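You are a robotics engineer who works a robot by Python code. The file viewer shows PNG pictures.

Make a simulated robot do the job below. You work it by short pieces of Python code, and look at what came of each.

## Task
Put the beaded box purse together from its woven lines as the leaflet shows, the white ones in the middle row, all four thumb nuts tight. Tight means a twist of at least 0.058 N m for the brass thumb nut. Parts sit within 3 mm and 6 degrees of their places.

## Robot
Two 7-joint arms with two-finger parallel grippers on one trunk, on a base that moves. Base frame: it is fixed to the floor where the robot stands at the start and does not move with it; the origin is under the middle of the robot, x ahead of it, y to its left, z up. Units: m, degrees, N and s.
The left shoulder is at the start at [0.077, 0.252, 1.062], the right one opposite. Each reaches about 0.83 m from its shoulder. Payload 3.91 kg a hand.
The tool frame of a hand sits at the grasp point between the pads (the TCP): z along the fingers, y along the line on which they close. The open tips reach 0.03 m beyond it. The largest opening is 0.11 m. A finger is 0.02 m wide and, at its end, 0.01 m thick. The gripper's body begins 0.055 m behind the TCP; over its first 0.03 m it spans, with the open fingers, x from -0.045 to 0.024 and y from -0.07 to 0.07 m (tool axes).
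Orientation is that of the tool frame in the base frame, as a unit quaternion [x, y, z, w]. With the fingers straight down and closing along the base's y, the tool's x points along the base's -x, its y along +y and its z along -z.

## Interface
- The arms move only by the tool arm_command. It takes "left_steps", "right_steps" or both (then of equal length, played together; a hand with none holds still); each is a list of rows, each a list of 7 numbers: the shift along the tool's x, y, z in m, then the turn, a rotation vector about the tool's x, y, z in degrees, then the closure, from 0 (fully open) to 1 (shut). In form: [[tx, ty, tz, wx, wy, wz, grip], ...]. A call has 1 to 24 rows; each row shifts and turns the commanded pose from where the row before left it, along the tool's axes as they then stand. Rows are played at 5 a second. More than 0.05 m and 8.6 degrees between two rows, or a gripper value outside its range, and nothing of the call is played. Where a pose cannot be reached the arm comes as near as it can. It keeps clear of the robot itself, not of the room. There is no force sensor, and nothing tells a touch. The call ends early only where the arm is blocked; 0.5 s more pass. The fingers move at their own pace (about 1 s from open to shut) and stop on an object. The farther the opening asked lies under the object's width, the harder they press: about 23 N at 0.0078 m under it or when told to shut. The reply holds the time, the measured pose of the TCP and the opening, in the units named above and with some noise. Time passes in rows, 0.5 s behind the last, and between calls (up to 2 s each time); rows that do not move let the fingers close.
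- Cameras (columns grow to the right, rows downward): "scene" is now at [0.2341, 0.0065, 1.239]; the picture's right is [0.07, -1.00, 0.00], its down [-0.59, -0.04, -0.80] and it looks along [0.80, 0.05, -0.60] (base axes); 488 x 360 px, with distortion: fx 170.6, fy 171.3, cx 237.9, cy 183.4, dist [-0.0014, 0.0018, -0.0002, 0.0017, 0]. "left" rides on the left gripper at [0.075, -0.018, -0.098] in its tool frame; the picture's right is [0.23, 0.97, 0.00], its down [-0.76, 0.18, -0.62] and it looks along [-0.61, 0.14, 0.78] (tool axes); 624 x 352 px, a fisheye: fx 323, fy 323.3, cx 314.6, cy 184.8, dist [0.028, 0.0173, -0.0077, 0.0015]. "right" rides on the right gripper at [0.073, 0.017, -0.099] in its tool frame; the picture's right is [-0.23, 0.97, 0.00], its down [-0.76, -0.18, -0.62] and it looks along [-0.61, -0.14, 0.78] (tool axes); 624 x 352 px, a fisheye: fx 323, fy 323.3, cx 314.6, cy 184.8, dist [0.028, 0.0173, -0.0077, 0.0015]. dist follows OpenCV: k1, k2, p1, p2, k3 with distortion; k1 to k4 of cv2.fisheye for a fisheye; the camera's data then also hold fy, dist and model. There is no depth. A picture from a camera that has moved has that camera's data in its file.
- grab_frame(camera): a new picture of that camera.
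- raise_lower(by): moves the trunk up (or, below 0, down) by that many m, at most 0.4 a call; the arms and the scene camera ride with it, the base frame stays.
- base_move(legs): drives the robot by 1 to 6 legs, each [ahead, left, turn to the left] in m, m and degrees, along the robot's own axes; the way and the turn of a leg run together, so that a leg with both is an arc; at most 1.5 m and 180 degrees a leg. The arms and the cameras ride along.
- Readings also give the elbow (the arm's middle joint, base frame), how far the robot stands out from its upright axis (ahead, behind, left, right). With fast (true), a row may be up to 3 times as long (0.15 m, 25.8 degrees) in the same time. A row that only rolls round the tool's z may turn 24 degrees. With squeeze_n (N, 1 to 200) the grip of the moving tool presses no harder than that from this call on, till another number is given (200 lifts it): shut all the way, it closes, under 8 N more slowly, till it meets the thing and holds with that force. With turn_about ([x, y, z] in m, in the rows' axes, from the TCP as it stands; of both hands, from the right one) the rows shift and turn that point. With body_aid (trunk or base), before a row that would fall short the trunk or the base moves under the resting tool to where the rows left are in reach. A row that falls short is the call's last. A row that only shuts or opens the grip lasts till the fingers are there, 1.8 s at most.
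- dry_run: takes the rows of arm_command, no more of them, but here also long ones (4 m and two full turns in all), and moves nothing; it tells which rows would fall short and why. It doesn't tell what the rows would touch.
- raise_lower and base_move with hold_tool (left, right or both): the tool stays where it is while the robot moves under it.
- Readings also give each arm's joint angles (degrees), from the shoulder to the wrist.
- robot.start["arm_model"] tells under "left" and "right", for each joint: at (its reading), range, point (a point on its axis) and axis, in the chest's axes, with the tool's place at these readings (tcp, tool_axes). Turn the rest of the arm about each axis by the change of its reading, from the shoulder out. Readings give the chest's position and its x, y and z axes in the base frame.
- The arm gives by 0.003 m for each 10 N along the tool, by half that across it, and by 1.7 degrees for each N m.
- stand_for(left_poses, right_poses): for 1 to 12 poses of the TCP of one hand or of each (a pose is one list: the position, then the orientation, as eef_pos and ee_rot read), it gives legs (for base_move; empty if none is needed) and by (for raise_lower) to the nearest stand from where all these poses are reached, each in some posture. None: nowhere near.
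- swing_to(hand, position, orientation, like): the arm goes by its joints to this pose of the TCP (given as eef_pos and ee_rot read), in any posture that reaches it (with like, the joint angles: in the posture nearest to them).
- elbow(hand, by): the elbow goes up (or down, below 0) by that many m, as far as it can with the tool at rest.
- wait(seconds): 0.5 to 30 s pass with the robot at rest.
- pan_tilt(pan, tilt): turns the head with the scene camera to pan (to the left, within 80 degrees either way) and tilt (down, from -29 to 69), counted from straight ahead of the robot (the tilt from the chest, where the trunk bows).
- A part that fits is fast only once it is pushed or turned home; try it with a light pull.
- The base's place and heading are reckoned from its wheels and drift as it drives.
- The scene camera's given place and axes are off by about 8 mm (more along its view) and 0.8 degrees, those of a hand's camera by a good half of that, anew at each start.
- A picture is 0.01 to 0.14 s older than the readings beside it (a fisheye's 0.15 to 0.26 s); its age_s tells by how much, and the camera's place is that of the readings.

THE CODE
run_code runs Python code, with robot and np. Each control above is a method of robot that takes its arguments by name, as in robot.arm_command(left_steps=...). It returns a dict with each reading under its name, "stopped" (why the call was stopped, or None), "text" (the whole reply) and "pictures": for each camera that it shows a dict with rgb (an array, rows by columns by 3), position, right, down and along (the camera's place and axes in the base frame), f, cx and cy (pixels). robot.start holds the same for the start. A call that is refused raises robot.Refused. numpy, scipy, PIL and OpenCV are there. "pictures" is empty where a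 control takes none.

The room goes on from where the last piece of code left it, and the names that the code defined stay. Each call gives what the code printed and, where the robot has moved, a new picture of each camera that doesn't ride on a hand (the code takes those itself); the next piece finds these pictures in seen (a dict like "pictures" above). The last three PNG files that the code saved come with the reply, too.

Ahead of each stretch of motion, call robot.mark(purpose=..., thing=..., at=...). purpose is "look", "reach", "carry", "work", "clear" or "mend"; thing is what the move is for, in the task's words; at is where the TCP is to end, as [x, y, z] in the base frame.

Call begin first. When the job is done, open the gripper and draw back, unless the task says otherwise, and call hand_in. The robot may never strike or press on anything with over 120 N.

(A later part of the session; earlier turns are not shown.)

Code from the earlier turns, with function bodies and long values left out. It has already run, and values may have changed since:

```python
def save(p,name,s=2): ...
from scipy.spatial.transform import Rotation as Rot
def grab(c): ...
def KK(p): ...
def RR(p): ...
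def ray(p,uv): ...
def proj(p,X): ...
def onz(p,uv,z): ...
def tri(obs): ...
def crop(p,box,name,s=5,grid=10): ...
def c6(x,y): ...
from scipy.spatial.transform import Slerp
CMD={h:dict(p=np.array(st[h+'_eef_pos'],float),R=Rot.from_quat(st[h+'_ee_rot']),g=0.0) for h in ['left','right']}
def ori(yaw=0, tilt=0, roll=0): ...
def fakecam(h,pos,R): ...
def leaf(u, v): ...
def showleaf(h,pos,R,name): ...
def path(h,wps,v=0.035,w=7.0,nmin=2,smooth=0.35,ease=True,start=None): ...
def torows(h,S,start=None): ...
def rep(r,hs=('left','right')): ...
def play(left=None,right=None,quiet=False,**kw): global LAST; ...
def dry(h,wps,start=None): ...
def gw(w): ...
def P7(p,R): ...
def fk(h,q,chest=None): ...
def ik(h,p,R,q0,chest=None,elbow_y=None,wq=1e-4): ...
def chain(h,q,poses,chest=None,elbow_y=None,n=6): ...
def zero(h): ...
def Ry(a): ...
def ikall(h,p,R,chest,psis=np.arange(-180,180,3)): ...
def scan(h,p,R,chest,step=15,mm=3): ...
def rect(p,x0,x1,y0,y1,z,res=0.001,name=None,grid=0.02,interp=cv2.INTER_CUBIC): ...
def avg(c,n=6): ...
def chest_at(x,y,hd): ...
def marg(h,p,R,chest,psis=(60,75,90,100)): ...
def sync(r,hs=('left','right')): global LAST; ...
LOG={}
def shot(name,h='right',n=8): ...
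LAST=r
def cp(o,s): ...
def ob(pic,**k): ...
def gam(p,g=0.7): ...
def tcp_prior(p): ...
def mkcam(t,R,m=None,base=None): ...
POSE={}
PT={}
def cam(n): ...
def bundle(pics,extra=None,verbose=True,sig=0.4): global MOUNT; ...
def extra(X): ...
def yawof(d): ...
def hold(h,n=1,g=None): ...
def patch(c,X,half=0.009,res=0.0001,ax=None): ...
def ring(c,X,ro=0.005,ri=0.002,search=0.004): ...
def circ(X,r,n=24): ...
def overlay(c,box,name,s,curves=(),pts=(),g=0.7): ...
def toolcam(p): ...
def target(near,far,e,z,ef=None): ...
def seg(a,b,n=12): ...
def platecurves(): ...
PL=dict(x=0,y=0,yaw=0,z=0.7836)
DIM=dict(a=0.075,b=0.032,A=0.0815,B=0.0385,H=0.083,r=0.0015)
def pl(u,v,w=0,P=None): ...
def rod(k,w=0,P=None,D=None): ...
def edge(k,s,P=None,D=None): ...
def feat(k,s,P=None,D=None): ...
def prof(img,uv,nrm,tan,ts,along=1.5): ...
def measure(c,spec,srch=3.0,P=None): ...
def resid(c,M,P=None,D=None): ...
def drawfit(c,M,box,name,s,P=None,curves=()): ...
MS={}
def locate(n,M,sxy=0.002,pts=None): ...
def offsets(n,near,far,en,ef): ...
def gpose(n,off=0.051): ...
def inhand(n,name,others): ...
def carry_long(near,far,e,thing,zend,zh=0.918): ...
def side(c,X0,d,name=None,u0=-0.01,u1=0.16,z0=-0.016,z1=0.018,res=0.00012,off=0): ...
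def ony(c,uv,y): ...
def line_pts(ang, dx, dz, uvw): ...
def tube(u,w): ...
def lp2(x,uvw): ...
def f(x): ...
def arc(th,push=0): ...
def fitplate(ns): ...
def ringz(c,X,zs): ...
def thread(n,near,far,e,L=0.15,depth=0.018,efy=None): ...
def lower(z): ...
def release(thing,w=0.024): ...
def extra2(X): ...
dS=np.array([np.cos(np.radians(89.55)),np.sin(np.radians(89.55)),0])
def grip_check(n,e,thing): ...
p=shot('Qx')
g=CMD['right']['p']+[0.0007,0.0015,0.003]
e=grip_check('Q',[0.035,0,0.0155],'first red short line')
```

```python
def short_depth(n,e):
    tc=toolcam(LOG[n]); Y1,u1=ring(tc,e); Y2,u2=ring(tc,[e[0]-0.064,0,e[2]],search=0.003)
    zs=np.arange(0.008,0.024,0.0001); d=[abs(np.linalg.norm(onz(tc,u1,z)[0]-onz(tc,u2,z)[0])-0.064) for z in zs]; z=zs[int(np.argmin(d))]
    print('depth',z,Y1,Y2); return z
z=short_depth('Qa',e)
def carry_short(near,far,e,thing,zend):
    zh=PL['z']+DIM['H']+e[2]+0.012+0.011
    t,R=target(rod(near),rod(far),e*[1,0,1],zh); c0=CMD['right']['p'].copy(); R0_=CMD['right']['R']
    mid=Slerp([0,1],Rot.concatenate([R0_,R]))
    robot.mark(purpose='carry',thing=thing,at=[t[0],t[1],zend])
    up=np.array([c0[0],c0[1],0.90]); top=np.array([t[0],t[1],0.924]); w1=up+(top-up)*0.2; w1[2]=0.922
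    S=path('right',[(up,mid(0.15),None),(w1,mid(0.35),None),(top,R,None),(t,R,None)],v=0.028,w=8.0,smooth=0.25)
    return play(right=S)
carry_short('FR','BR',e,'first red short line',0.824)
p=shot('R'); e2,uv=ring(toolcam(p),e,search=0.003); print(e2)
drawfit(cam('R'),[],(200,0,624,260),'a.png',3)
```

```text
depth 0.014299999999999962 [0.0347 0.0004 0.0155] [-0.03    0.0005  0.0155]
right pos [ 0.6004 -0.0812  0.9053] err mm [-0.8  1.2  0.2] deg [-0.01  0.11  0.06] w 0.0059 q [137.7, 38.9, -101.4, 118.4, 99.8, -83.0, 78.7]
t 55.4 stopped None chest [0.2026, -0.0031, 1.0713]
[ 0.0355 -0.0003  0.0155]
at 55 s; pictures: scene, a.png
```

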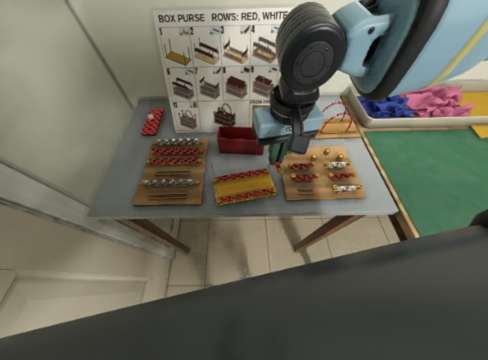

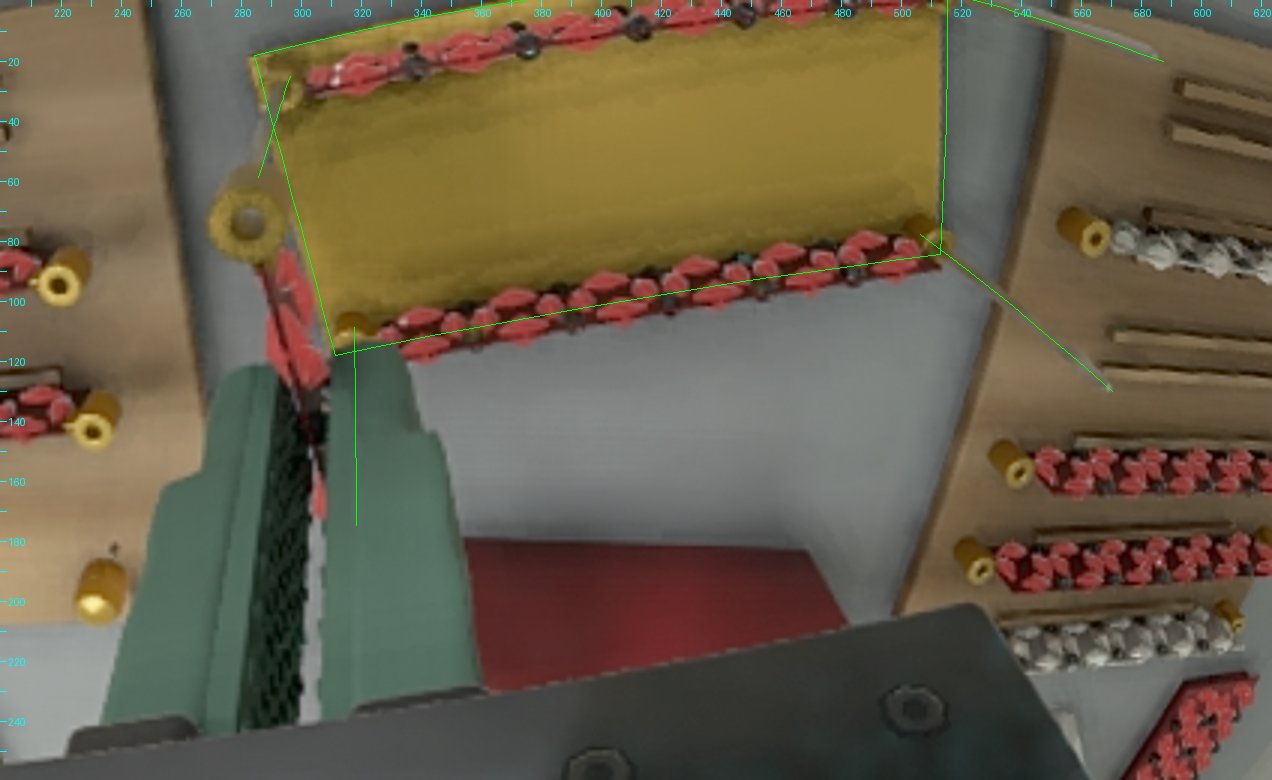

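```python
e=onz(toolcam(LOG['R']),uv,0.0148)[0]; print(e)
MS['R']=measure(cam('R'),dict(F=(.03,.33,8),R=(.45,.9,5),L=(.15,.8,6),FR=(.03,.065,5),BL=(.025,.075,7),FL=(.04,.075,5)))
locate('R',MS['R']); drawfit(cam('R'),MS['R'],(255,0,375,125),'a.png',8); drawfit(cam('R'),MS['R'],(480,0,600,140),'b.png',7)
offsets('R','FR','BR',e+[0,0,.012],np.array([e[0]-.064,-e[1],e[2]+.012]))
```

```text
[ 0.0357 -0.0002  0.0148]
R pose-cmd mm [-0.46  2.08  0.7 ] deg [ 0.05  0.17 -0.21] yaw sd 0.08 res {'BL': (0.15, 7), 'F': (0.07, 7), 'FL': (-0.3, 5), 'FR': (0.08, 5), 'L': (0.38, 6), 'R': (-0.0, 5)}
rod-eyelet mm: near [  0.75  -2.04 -12.5 ] far [  0.76  -2.14 -12.32]
correction mm [ 0.76 -2.1   0.  ] yaw -0.1
at 55 s; pictures: a.png, b.png
```

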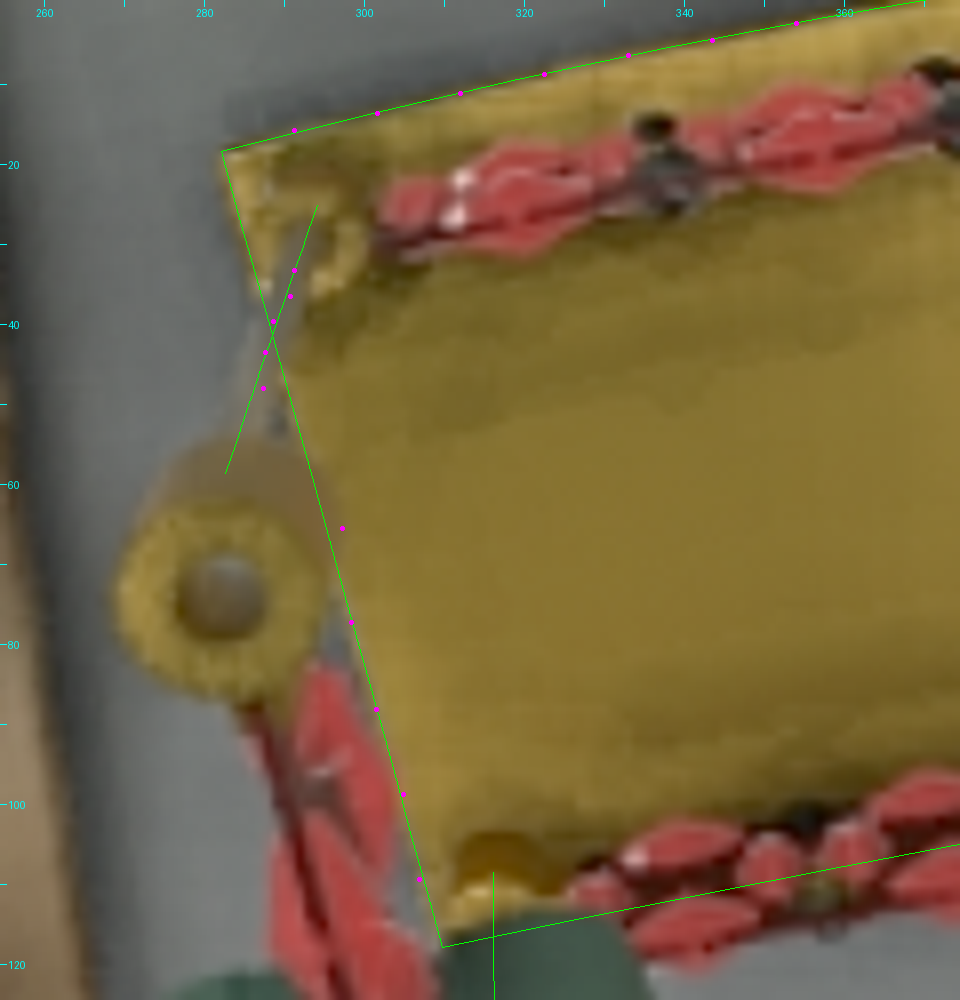

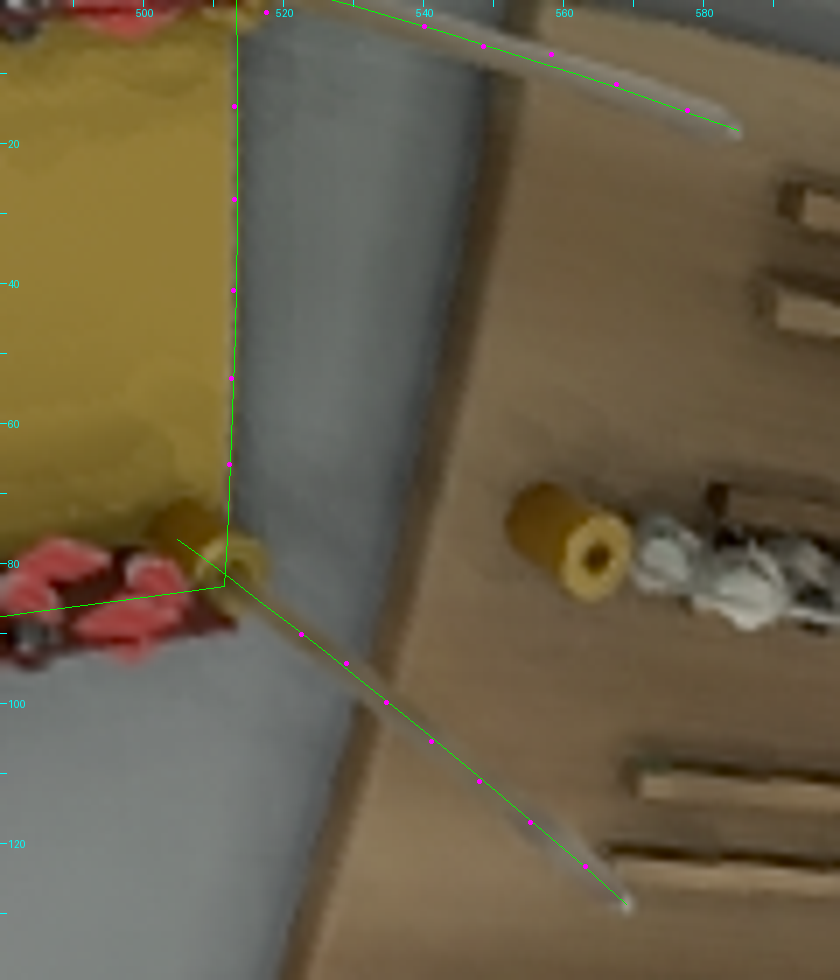

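```python
def ends(e,L): return np.array([e[0],e[1],e[2]+0.012]),np.array([e[0]-L,-0.5*e[1],e[2]+0.012])
def align_thread(n,near,far,e,L,spec,tol=0.0009,depth=0.018):
    en,ef=ends(e,L)
    for it in range(3):
        MS[n]=measure(cam(n),spec); locate(n,MS[n]); MS[n]=measure(cam(n),spec,srch=1.6); locate(n,MS[n])
        dt,Rz=offsets(n,near,far,en,ef); err=np.linalg.norm(dt)+Rz.magnitude()*L/2
        assert err<0.005
        if err<tol*(1+0.4*it) or it==2: break
        c0=CMD['right']['p']+dt; gap=(POSE[n][0]+POSE[n][1].apply(en))[2]-PL['z']-DIM['H']; c0[2]-=max(0,gap-0.005)
        play(right=path('right',[(c0,Rz*CMD['right']['R'],None)],v=0.006),quiet=True)
        prev=n; n=n+'+'; shot(n); POSE[n]=(POSE[prev][0]+c0-LOG[prev]['cmd']['p'],Rz*POSE[prev][1])
    c0=CMD['right']['p']+dt; R=Rz*CMD['right']['R']; zt=PL['z']+DIM['H']+en[2]-depth
    r=play(right=path('right',[(c0+[0,0,-0.002],R,None),([c0[0],c0[1],zt],R,None)],v=0.006,smooth=0.1))
    p=shot(n+'t'); e2,uv=ring(toolcam(p),e,search=0.003); print('eyelet moved in hand mm',np.round((e2-e)*1e3,1))
    return p
specR=dict(F=(.03,.33,8),R=(.45,.9,5),L=(.15,.8,6),FR=(.03,.065,5),BL=(.025,.075,7),FL=(.04,.075,5))
p=align_thread('R','FR','BR',e,0.064,specR)
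crop(gam(p),(230,0,400,200),'a.png',5); Sc=avg('scene',3); crop(gam(Sc),(195,125,305,215),'b.png',8)
```

```text
R pose-cmd mm [-0.42  2.03  0.83] deg [ 0.07  0.2  -0.19] yaw sd 0.08 res {'BL': (0.11, 7), 'F': (0.08, 7), 'FL': (0.0, 5), 'FR': (-0.05, 5), 'L': (0.27, 5), 'R': (0.02, 5)}
R pose-cmd mm [-0.44  2.05  0.78] deg [ 0.08  0.19 -0.2 ] yaw sd 0.08 res {'BL': (0.1, 7), 'F': (0.08, 7), 'FL': (0.02, 5), 'FR': (-0.06, 5), 'L': (0.26, 5), 'R': (0.03, 4)}
rod-eyelet mm: near [  0.74  -2.01 -12.59] far [  0.74  -2.05 -12.39]
correction mm [ 0.74 -2.03  0.  ] yaw -0.03
R+ pose-cmd mm [0.12 1.54 0.69] deg [ 0.25  0.01 -0.09] yaw sd 0.07 res {'BL': (-0.04, 7), 'F': (-0.01, 7), 'FL': (0.02, 5), 'FR': (-0.0, 5), 'L': (0.28, 5), 'R': (0.51, 5)}
R+ pose-cmd mm [0.06 1.63 0.7 ] deg [ 0.23 -0.   -0.12] yaw sd 0.07 res {'BL': (-0.0, 7), 'F': (-0.02, 7), 'FL': (0.03, 5), 'FR': (-0.02, 5), 'L': (0.27, 5), 'R': (0.43, 5)}
rod-eyelet mm: near [-0.6   0.41 -4.78] far [-0.59  0.32 -4.83]
correction mm [-0.6   0.36  0.  ] yaw -0.08
right pos [ 0.6008 -0.0833  0.8754] err mm [-0.5  0.8  0. ] deg [-0.01  0.11  0.18] w 0.0059 q [134.6, 39.3, -103.1, 119.0, 95.8, -80.8, 79.1]
t 58.0 stopped None chest [0.2025, -0.003, 1.0714]
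eyelet moved in hand mm [0.1 0.  0. ]
scene pos sd mm [0. 0. 0.] img sd 0.5392114197794466
at 58 s; pictures: scene, a.png, b.png
```

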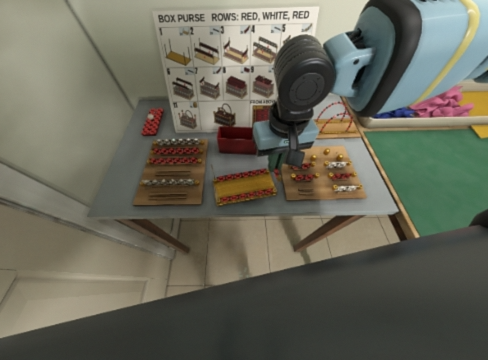

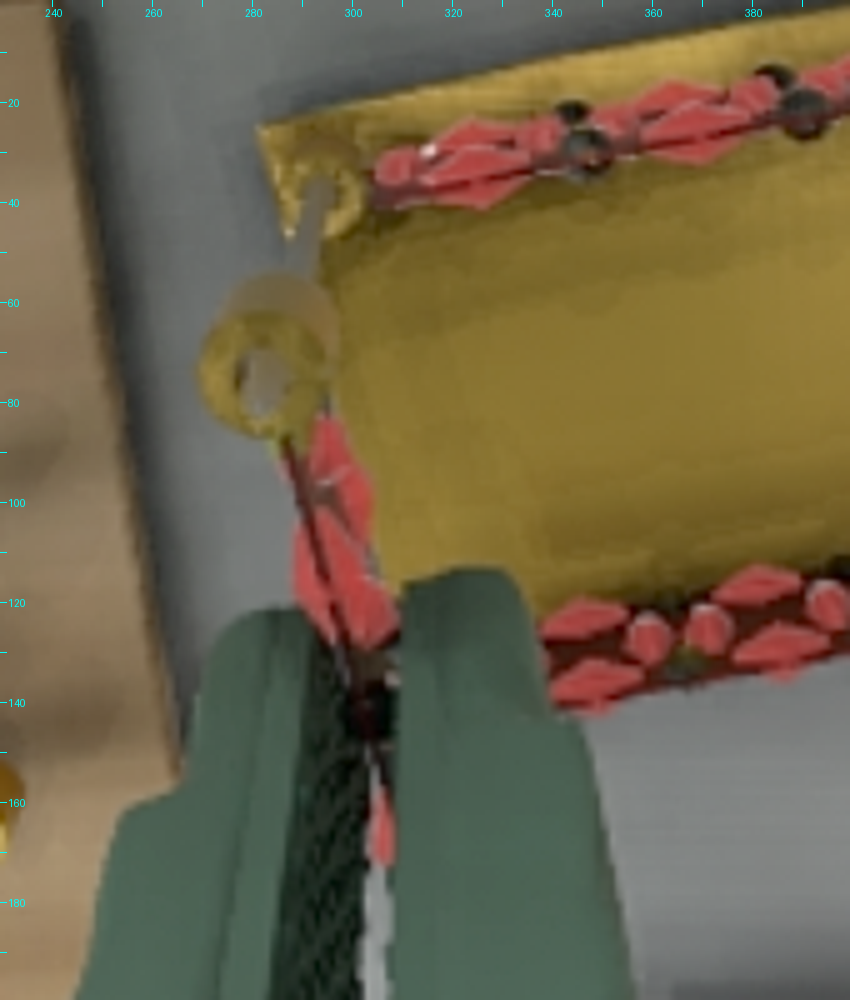

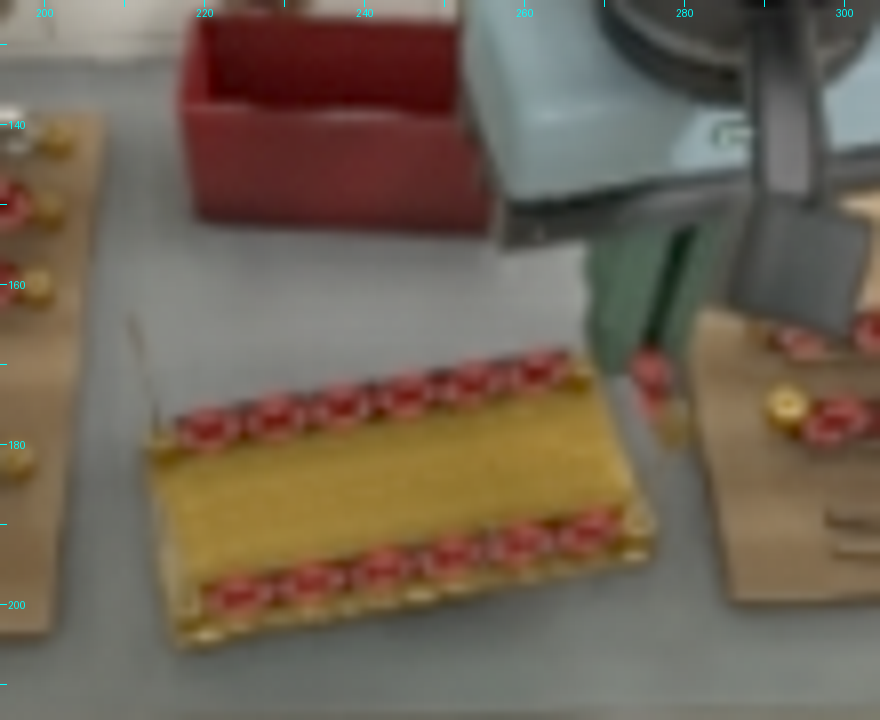

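```python
def seat(n,e,zb,thing):
    lower(PL['z']+zb+e[2]+0.012+0.0008); p=shot(n); e2,uv=ring(toolcam(p),e,search=0.003); print('seated, eyelet moved in hand mm',np.round((e2-e)*1e3,1))
    release(thing); return p
def reach(g,R,thing,ztop=0.92):
    c0=CMD['right']['p'].copy(); mid=Slerp([0,1],Rot.concatenate([CMD['right']['R'],R])); g=np.array(g)
    robot.mark(purpose='reach',thing=thing,at=g.tolist())
    a=np.array([c0[0],c0[1],max(c0[2]+0.01,0.895)]); b=np.array([g[0],g[1],0.885]); d=b-a; d[2]=0; n=np.linalg.norm(d); u=d/n
    w1=a+u*min(0.025,n/3); w1[2]=ztop; w2=b-u*min(0.035,n/3); w2[2]=ztop-0.003
    S=path('right',[(a,None,None),(w1,mid(0.2),None),(w2,mid(0.85),None),(b,R,None),(g+[0,0,0.03],None,None),(g,None,None)],v=0.03,w=8.0,smooth=0.25)
    return play(right=S)
def sgrasp(n):
    g=PT[n]+0.0352*dS; g[2]=0.824; return g
p=seat('Rs',e,0.012,'first red short line'); crop(gam(p),(200,0,450,200),'a.png',4)
reach(sgrasp('S2r'),ori(89.55),'second red short line')
e=grip_check('T',[0.035,0,0.0155],'second red short line'); z=short_depth('Ta',e); z=0.5*(z+0.0155)
e=onz(toolcam(LOG['Tc']),proj(toolcam(LOG['Tc']),e)[0],z)[0]
carry_short('FL','BL',e,'second red short line',0.824)
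p=shot('U'); e2,uv=ring(toolcam(p),e,search=0.003); print(e,e2)
drawfit(cam('U'),[],(0,0,420,260),'b.png',3)
```

```text
right pos [ 0.6019 -0.0834  0.8308] err mm [0.6 0.7 7.6] deg [0.   0.   0.29] w 0.006 q [130.9, 38.3, -106.9, 118.3, 90.7, -76.7, 79.7]
t 59.3 stopped None chest [0.2021, -0.0019, 1.0695]
seated, eyelet moved in hand mm [-2.1 -0.7  0. ]
right pos [ 0.6005 -0.1712  0.8241] err mm [-0.1 -1.3  0.1] deg [ 0.16  0.16 -0.2 ] w 0.024 q [128.3, 54.8, -105.2, 124.8, 86.9, -79.4, -9.8]
t 64.0 stopped None chest [0.2031, -0.0011, 1.0681]
open: eyelet in hand [0.0349 0.0002 0.0155]
width 0.0063
right pos [ 0.6011 -0.1688  0.8421] err mm [0.5 1.1 0.1] deg [ 0.16  0.16 -0.2 ] w 0.0063 q [129.9, 54.9, -103.5, 125.2, 89.3, -81.4, -9.8]
t 66.1 stopped None chest [0.2031, -0.0011, 1.0681]
shut [ 0.0339 -0.0003  0.0155] lifted [ 0.034  -0.0003  0.0155] shift px [-0.0729 -0.2459] iou 0.75
depth 0.015499999999999955 [0.0349 0.0002 0.0155] [-0.0291  0.0003  0.0155]
right pos [0.5767 0.0649 0.9049] err mm [-0.1 -0.7 -0.2] deg [ 0.33  0.14 -0.05] w 0.0063 q [136.9, 13.4, -100.2, 103.2, 102.6, -80.1, 88.5]
t 69.3 stopped None chest [0.2023, -0.0012, 1.0731]
[ 0.034  -0.0003  0.0155] [ 0.0339 -0.0006  0.0155]
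at 69 s; pictures: scene, a.png, b.png
```

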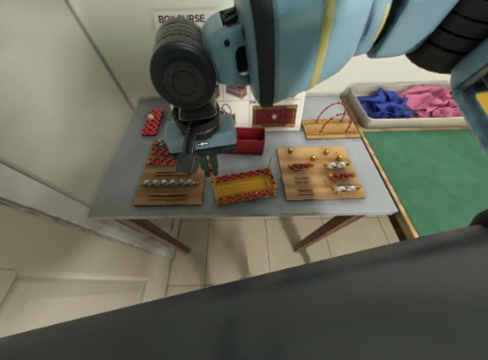

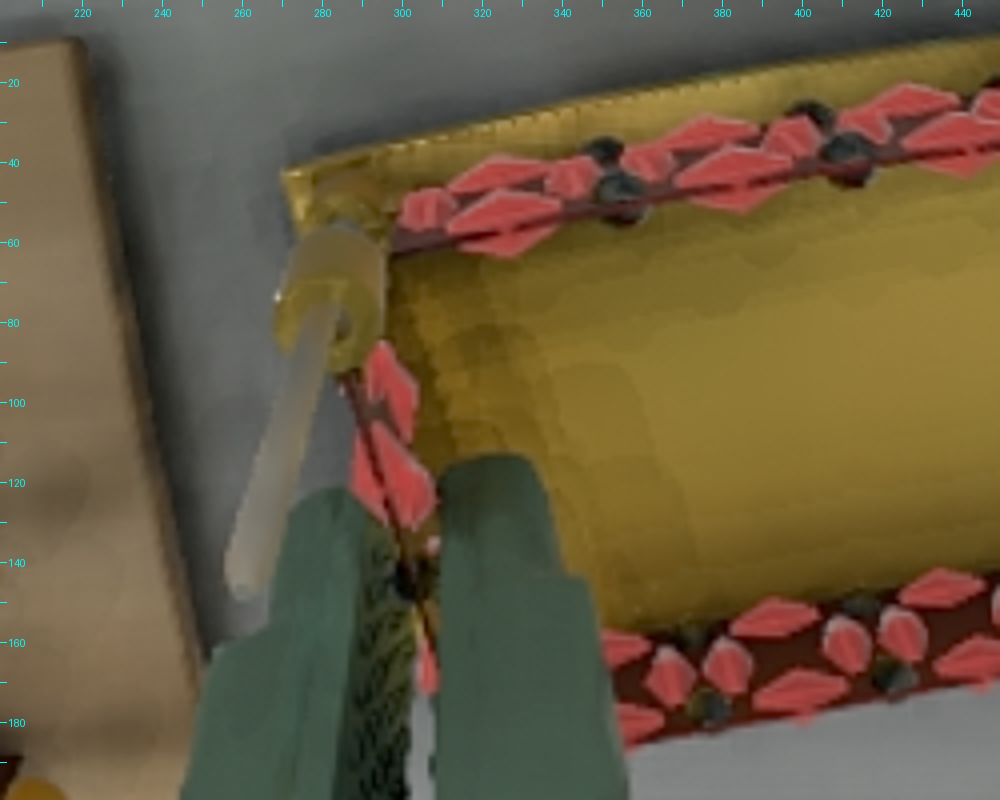

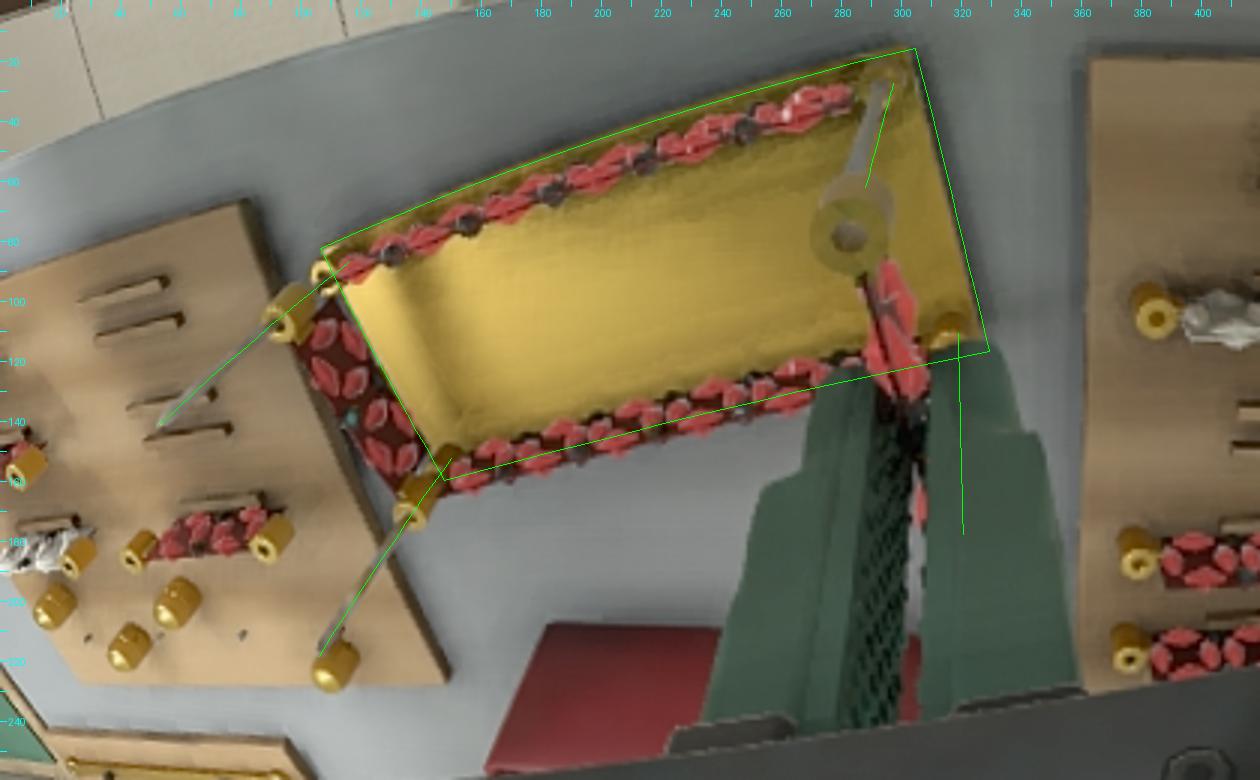

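```python
specL=dict(F=(.1,.95,10),L=(.1,.85,6),FL=(.03,.065,5),FR=(.045,.075,5),BR=(.045,.075,5))
MS['U']=measure(cam('U'),specL,4.5); locate('U',MS['U']); MS['U']=measure(cam('U'),specL,1.6); locate('U',MS['U'])
cur=[circ(rod(k,w),.0051) for k in ('FR','BR') for w in (0,0.012,0.024,0.036)]
crop(gam(cam('U')),(70,65,180,190),'a.png',9); overlay(cam('U'),(70,65,180,190),'b.png',9,cur)
crop(gam(LOG['Rs']),(255,30,345,130),'c.png',10)
```

```text
U pose-cmd mm [0.7  1.71 0.08] deg [ 0.13  0.05 -0.67] yaw sd 0.06 res {'BR': (0.24, 5), 'F': (-0.14, 10), 'FL': (-0.01, 3), 'FR': (-0.21, 5), 'L': (-0.02, 6)}
U pose-cmd mm [ 0.82  1.67 -0.04] deg [ 0.14  0.1  -0.64] yaw sd 0.05 res {'BR': (0.07, 5), 'F': (-0.11, 10), 'FL': (0.02, 5), 'FR': (-0.27, 5), 'L': (0.02, 6)}
at 69 s; pictures: a.png, b.png, c.png
```

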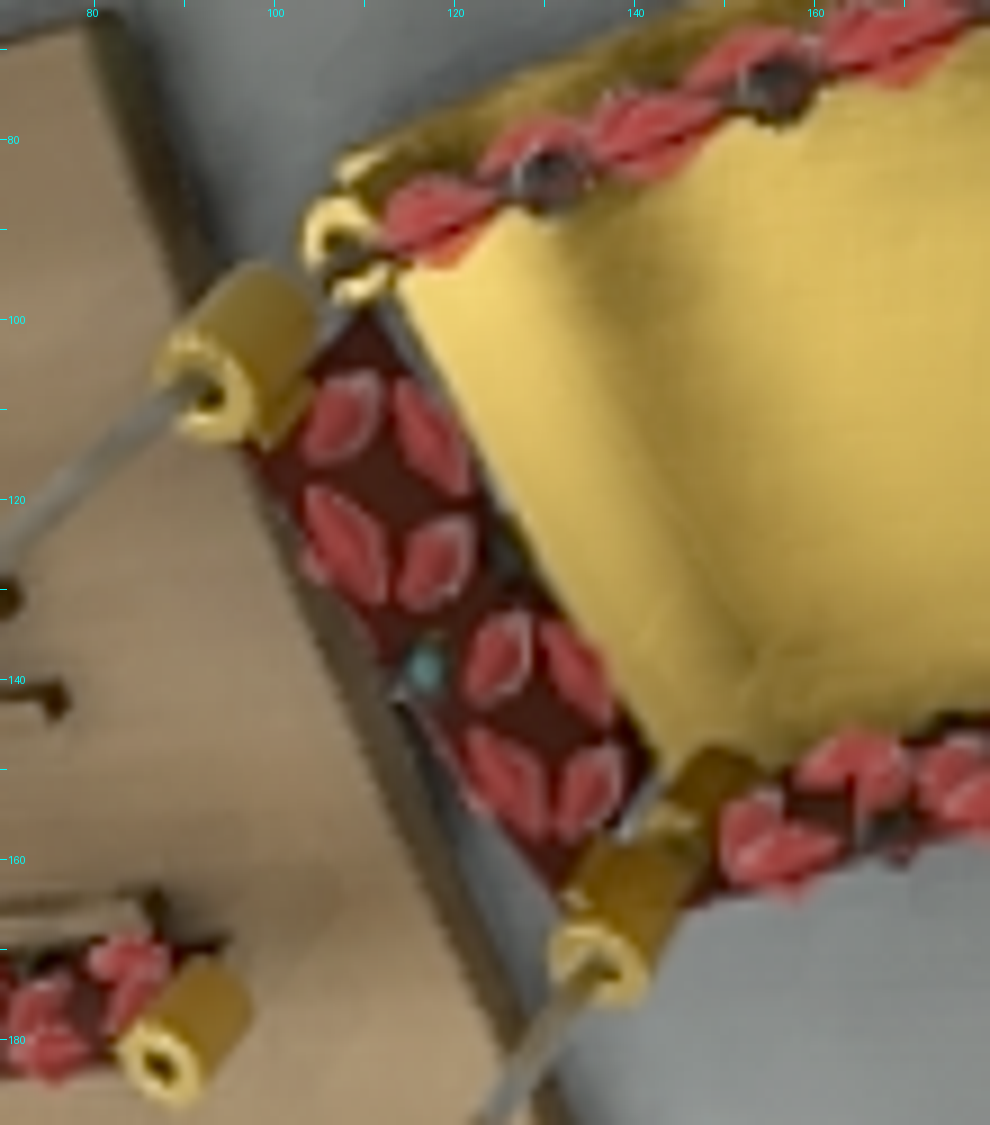

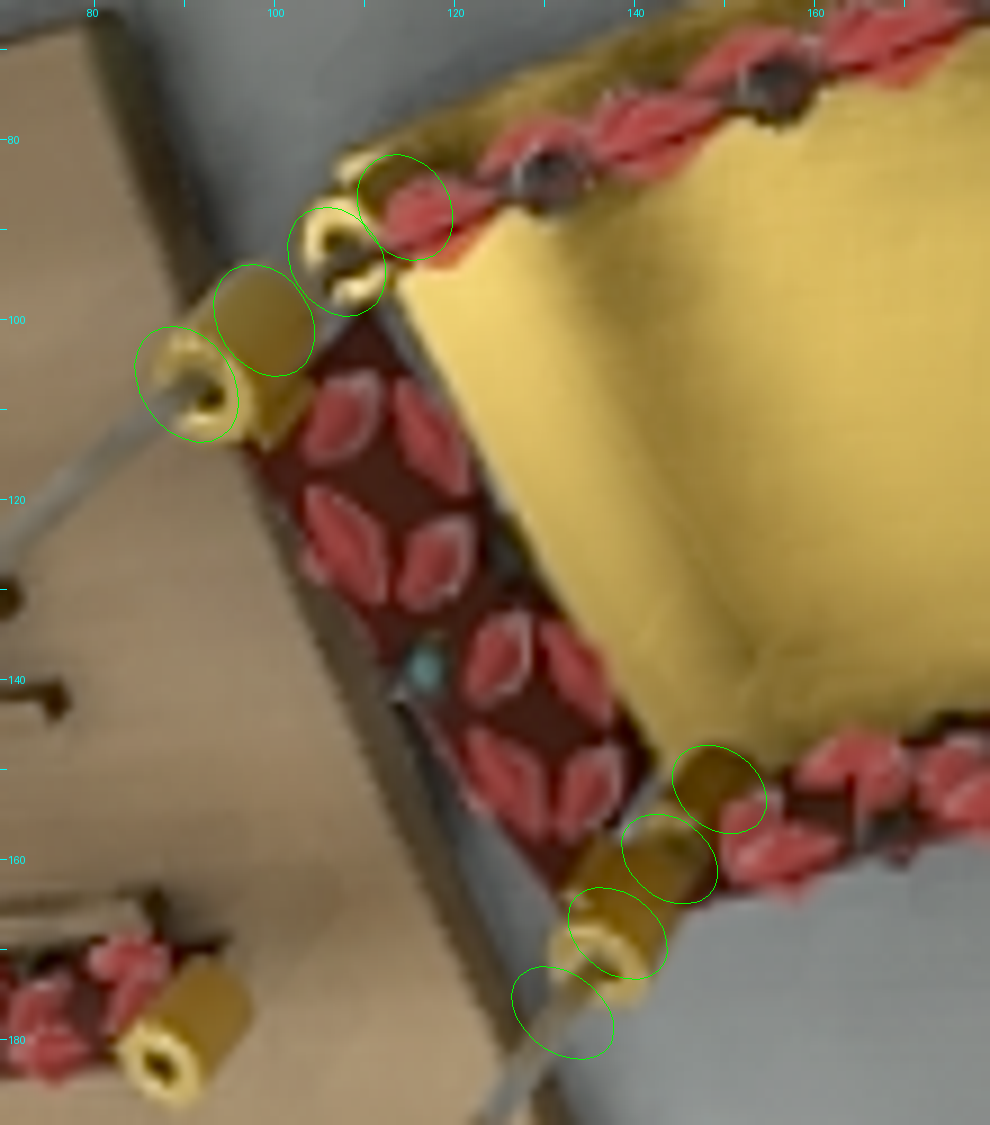

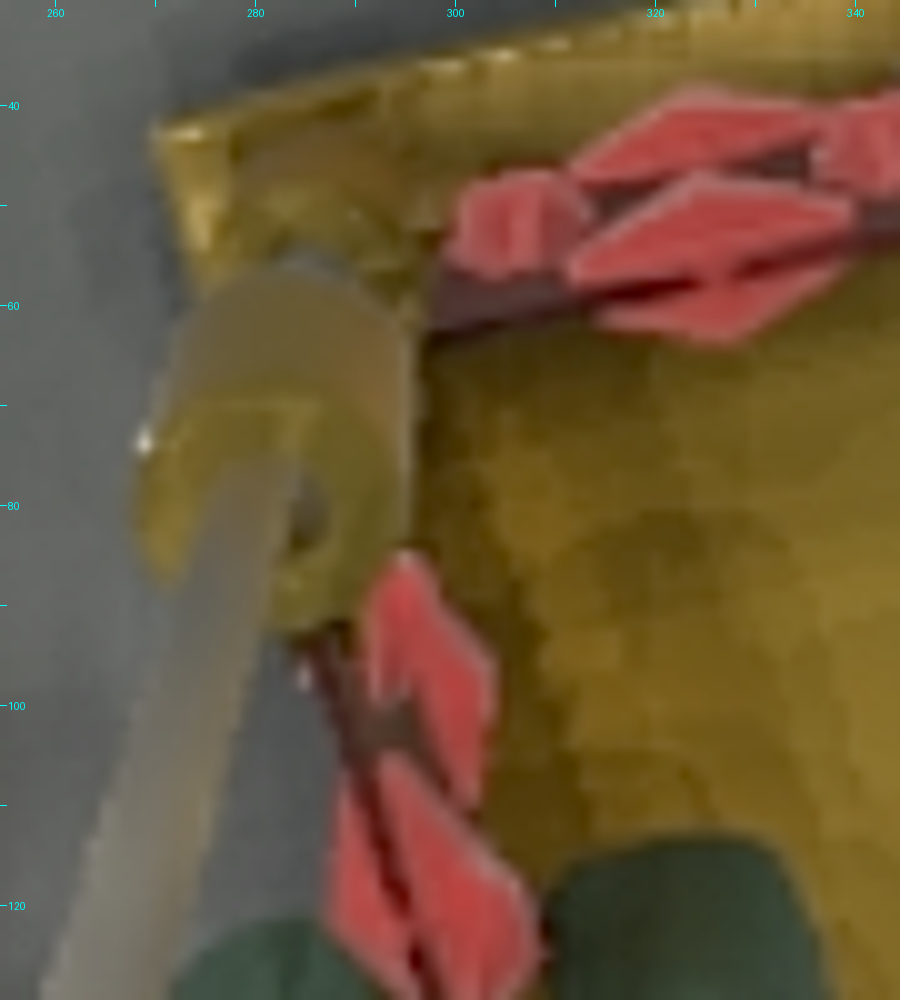

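```python
fitplate(['U']); POSE.pop('U')
p=align_thread('U','FL','BL',e,0.064,specL)
crop(gam(p),(230,0,400,200),'a.png',5)
```

```text
plate [ 0.5857 -0.0102 99.4022] rms 0.21596219813256284
U pose-cmd mm [-0.57  0.18 -0.03] deg [ 0.12  0.1  -0.03] yaw sd 0.05 res {'BR': (0.14, 5), 'F': (-0.09, 10), 'FL': (0.04, 5), 'FR': (-0.3, 4), 'L': (0.06, 6)}
U pose-cmd mm [-0.57  0.19 -0.04] deg [ 0.12  0.1  -0.02] yaw sd 0.05 res {'BR': (0.14, 5), 'F': (-0.07, 10), 'FL': (-0.01, 5), 'FR': (-0.26, 5), 'L': (0.03, 6)}
rod-eyelet mm: near [ -0.75  -1.85 -11.01] far [ -0.79  -1.57 -10.92]
correction mm [-0.77 -1.7   0.  ] yaw 0.25
U+ pose-cmd mm [-0.25  0.43  0.87] deg [ 0.1   0.02 -0.09] yaw sd 0.05 res {'BR': (0.06, 5), 'F': (-0.15, 10), 'FL': (-0.03, 5), 'FR': (-0.3, 4), 'L': (0.04, 6)}
U+ pose-cmd mm [-0.06  0.33  0.65] deg [ 0.12  0.09 -0.05] yaw sd 0.05 res {'BR': (-0.02, 5), 'F': (-0.06, 10), 'FL': (0.01, 5), 'FR': (-0.21, 5), 'L': (0.15, 6)}
rod-eyelet mm: near [-0.51 -0.16 -5.68] far [-0.52 -0.12 -5.6 ]
correction mm [-0.52 -0.14  0.  ] yaw 0.03
right pos [0.5737 0.0641 0.875 ] err mm [-1.9  0.3 -1.1] deg [ 0.23  0.02 -0.22] w 0.0063 q [134.2, 13.3, -102.1, 104.1, 99.3, -78.0, 89.5]
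t 71.5 stopped None chest [0.2021, -0.0011, 1.0731]
eyelet moved in hand mm [0.  0.1 0. ]
at 72 s; pictures: scene, a.png
```

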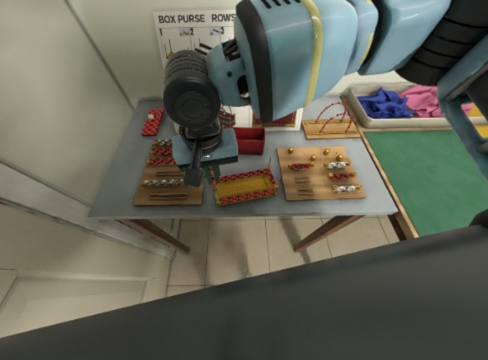

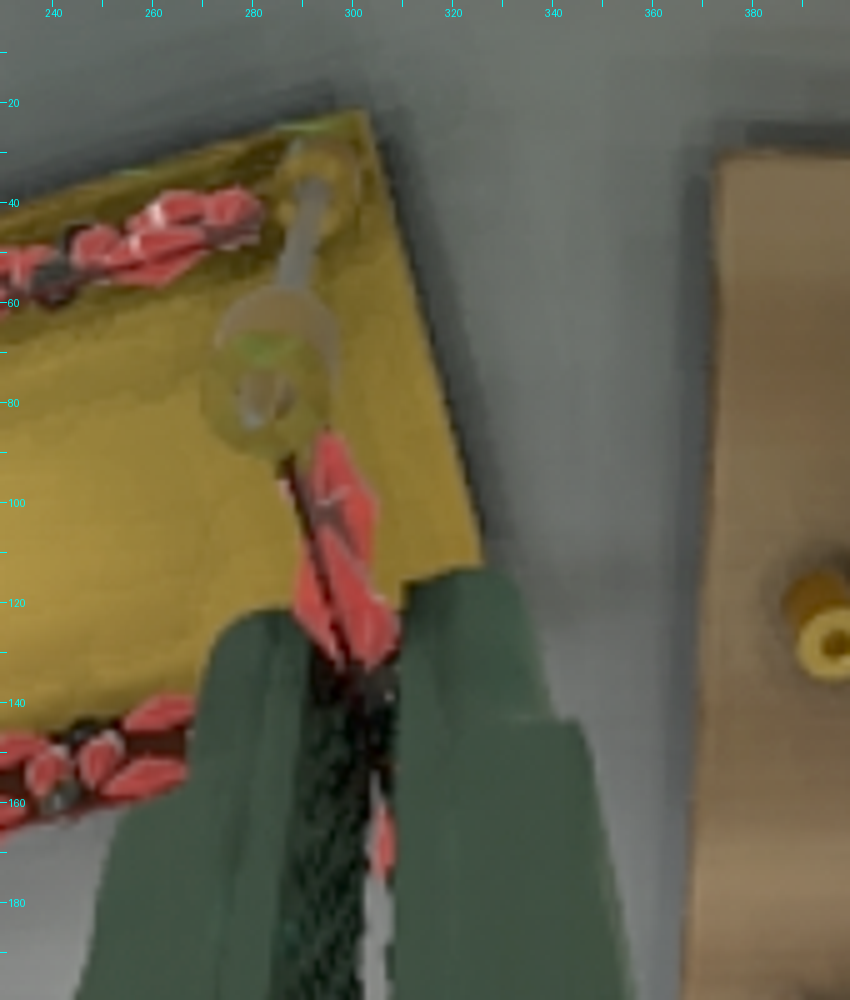

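```python
def outward(side): return (pl(1,0)-pl(0,0))*(1 if side=='L' else -1)
def tcpz(e,w): return PL['z']+w+e[2]+0.012
c0=CMD['right']['p']+0.0012*outward('L'); c0[2]=tcpz(e,0.028)
r=play(right=path('right',[(c0,None,None)],v=0.014))
p=shot('V'); e2,uv=ring(toolcam(p),e,search=0.003); print(np.round((e2-e)*1e3,1))
sp=dict(F=(.3,.95,10),L=(.1,.7,6),FL=(.05,.075,5),FR=(.045,.06,3))
MS['V']=measure(cam('V'),sp,4); locate('V',MS['V']); offsets('V','FL','BL',*ends(e,0.064))
drawfit(cam('V'),MS['V'],(220,20,360,180),'a.png',6)
```

```text
right pos [0.5762 0.0651 0.8391] err mm [0.8 0.2 0. ] deg [ 0.34  0.03 -0.22] w 0.0063 q [130.9, 12.6, -105.0, 103.6, 95.5, -75.1, 90.2]
t 72.9 stopped None chest [0.2021, -0.001, 1.0732]
[ 0.1 -0.1  0. ]
V pose-cmd mm [ 0.94 -0.69  0.32] deg [ 0.22 -0.02 -0.49] yaw sd 0.07 res {'F': (-0.04, 10), 'FL': (0.04, 5), 'FR': (-0.12, 3), 'L': (-0.09, 6)}
rod-eyelet mm: near [-0.81 -0.47 54.71] far [-0.89  0.02 54.65]
correction mm [-0.85 -0.21  0.  ] yaw 0.44
at 73 s; pictures: scene, a.png
```

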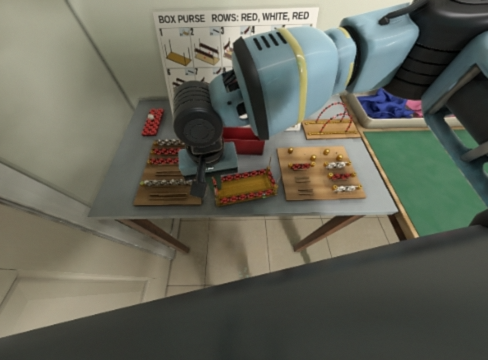

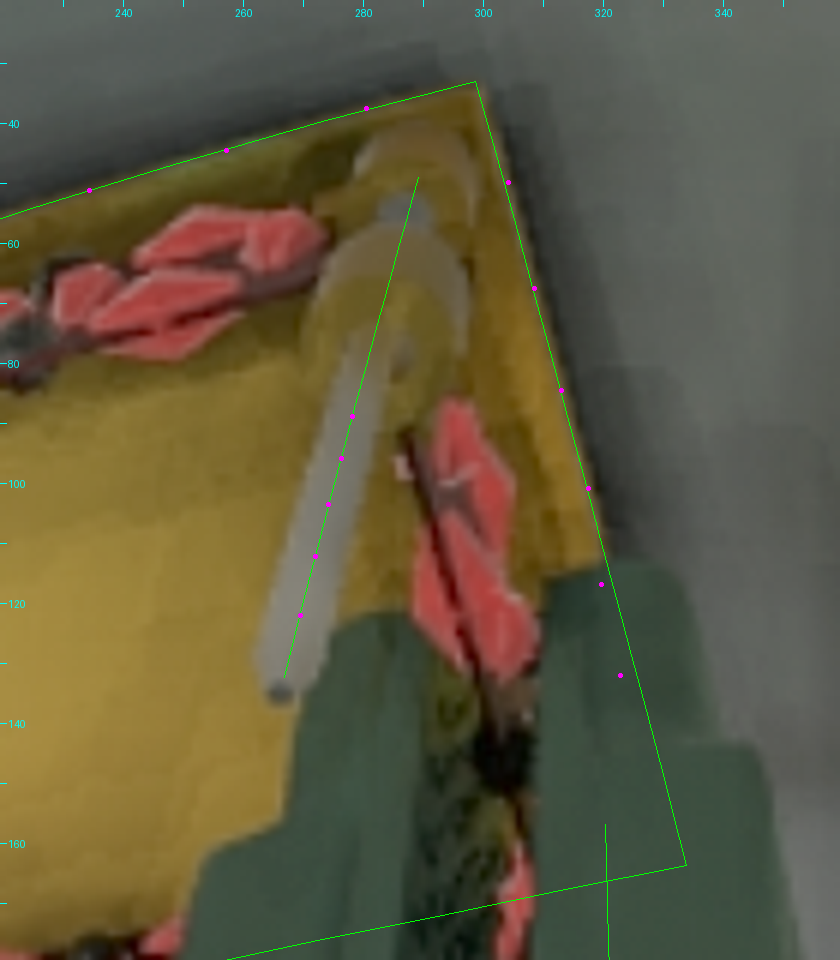

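```python
def ease_past(n,near,far,e,side,wb,sp):
    MS[n]=measure(cam(n),sp,4); locate(n,MS[n]); MS[n]=measure(cam(n),sp,1.6); locate(n,MS[n]); dt,Rz=offsets(n,near,far,*ends(e,0.064))
    assert np.linalg.norm(dt)<0.002
    c0=CMD['right']['p']+dt+0.0008*outward(side); R=Rz*CMD['right']['R']; c1=c0.copy(); c0[2]=tcpz(e,wb+0.0265); c1[2]=tcpz(e,wb+0.0195)
    r=play(right=path('right',[(c0,R,None),(c1,R,None)],v=0.003,smooth=0.1))
    p=shot(n+'p'); e2,uv=ring(toolcam(p),e,search=0.003); dz=tcp_prior(p)[0][2]*1.5-0.5*c1[2]-c1[2]
    print('z err mm',round(dz*1e3,1),'eyelet moved',np.round((e2-e)*1e3,1)); return dz<0.0018 and np.linalg.norm(e2-e)<0.0007
ok=ease_past('V','FL','BL',e,'L',0.0,sp); print(ok)
if ok:
    lower(tcpz(e,0.0128)); p=shot('Vs'); print(ring(toolcam(p),e,search=0.003)[0]-e)
crop(gam(LOG['Vs' if ok else 'Vp']),(200,20,360,200),'a.png',5)
```

```text
V pose-cmd mm [ 1.07 -0.74  0.07] deg [ 0.15  0.04 -0.49] yaw sd 0.07 res {'F': (0.02, 10), 'FL': (0.02, 5), 'FR': (-0.01, 3), 'L': (0.01, 6)}
V pose-cmd mm [ 1.01 -0.7   0.15] deg [ 0.15  0.02 -0.48] yaw sd 0.07 res {'F': (0.02, 10), 'FL': (0.06, 5), 'FR': (-0.06, 3), 'L': (0.01, 5)}
rod-eyelet mm: near [-0.87 -0.42 54.85] far [-0.94  0.05 54.85]
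correction mm [-0.91 -0.17  0.  ] yaw 0.43
right pos [0.574  0.0662 0.8331] err mm [-0.3  0.6  2.5] deg [-0.02  0.23 -0.08] w 0.0063 q [130.2, 12.3, -105.5, 103.4, 94.7, -74.8, 89.9]
t 74.2 stopped None chest [0.2021, -0.001, 1.0731]
z err mm 1.7 eyelet moved [ 0.1 -0.1  0. ]
True
right pos [0.5749 0.067  0.8258] err mm [0.6 1.4 1.9] deg [-0.02  0.23 -0.08] w 0.0063 q [129.6, 12.0, -105.9, 103.1, 94.0, -74.5, 89.9]
t 74.9 stopped None chest [0.2022, -0.0011, 1.0731]
[ 0.0001 -0.0001  0.    ]
at 75 s; pictures: scene, a.png
```

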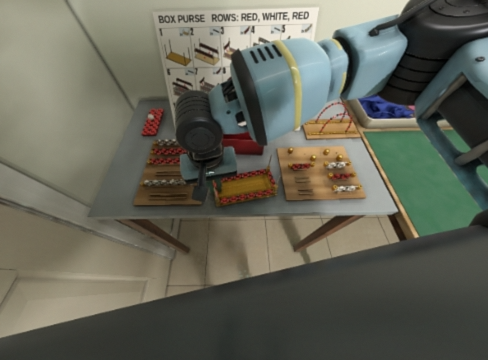

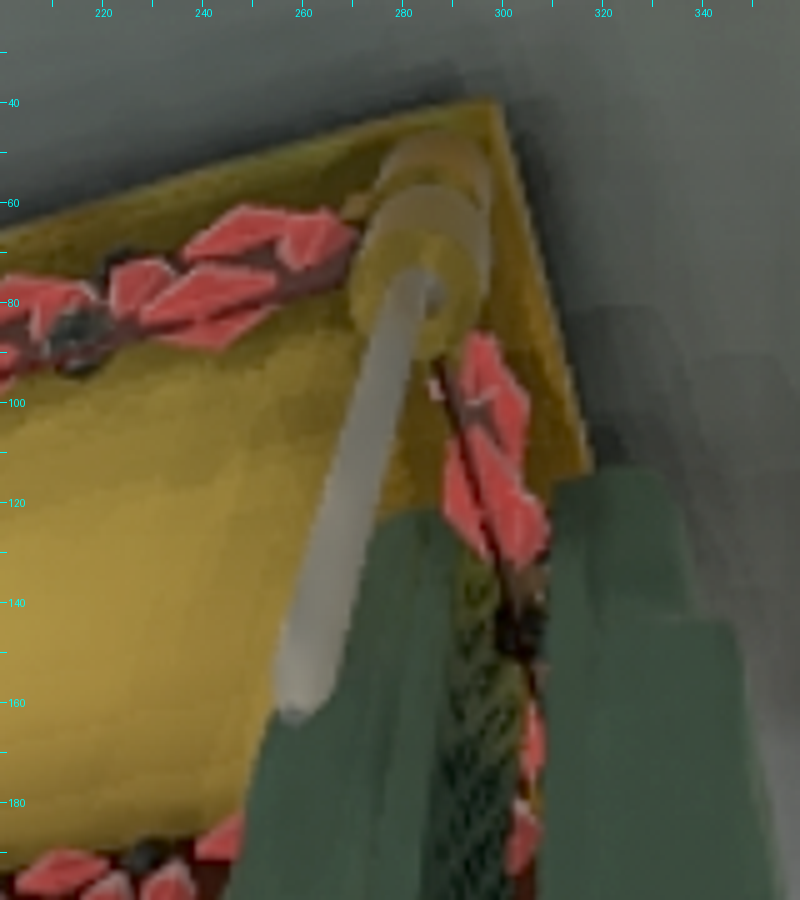

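```python
release('second red short line')
p=shot('Vr'); crop(gam(p),(200,20,360,200),'a.png',5)
t,R=target(rod('FR'),rod('BR'),[0.034,0,0],0.834); t=t+[-0.0003,0.0,0]
c0=CMD['right']['p'].copy()
robot.mark(purpose='mend',thing='first red short line, hung on the long line',at=t.tolist())
# the open fingers run between the rod rows, so they only need to clear the short lines
S=path('right',[(c0+[0,0,0.04],None,None),(c0*[1,1,0]+0.03*(t-c0)/np.linalg.norm(t-c0)*[1,1,0]+[0,0,0.875],None,None),([t[0]-0.004,t[1]+0.025,0.875],R,None),([t[0],t[1],0.862],R,None),(t,R,None)],v=0.025,smooth=0.2)
r=play(right=S)
p=shot('W'); save(gam(p),'b.png')
```

```text
right pos [ 0.5985 -0.0827  0.835 ] err mm [-1.2  1.2  1. ] deg [-0.02  0.23  0.12] w 0.0243 q [132.9, 38.0, -109.1, 119.0, 91.4, -75.0, 79.7]
t 78.1 stopped None chest [0.2022, -0.001, 1.0731]
at 78 s; pictures: scene, a.png, b.png
```

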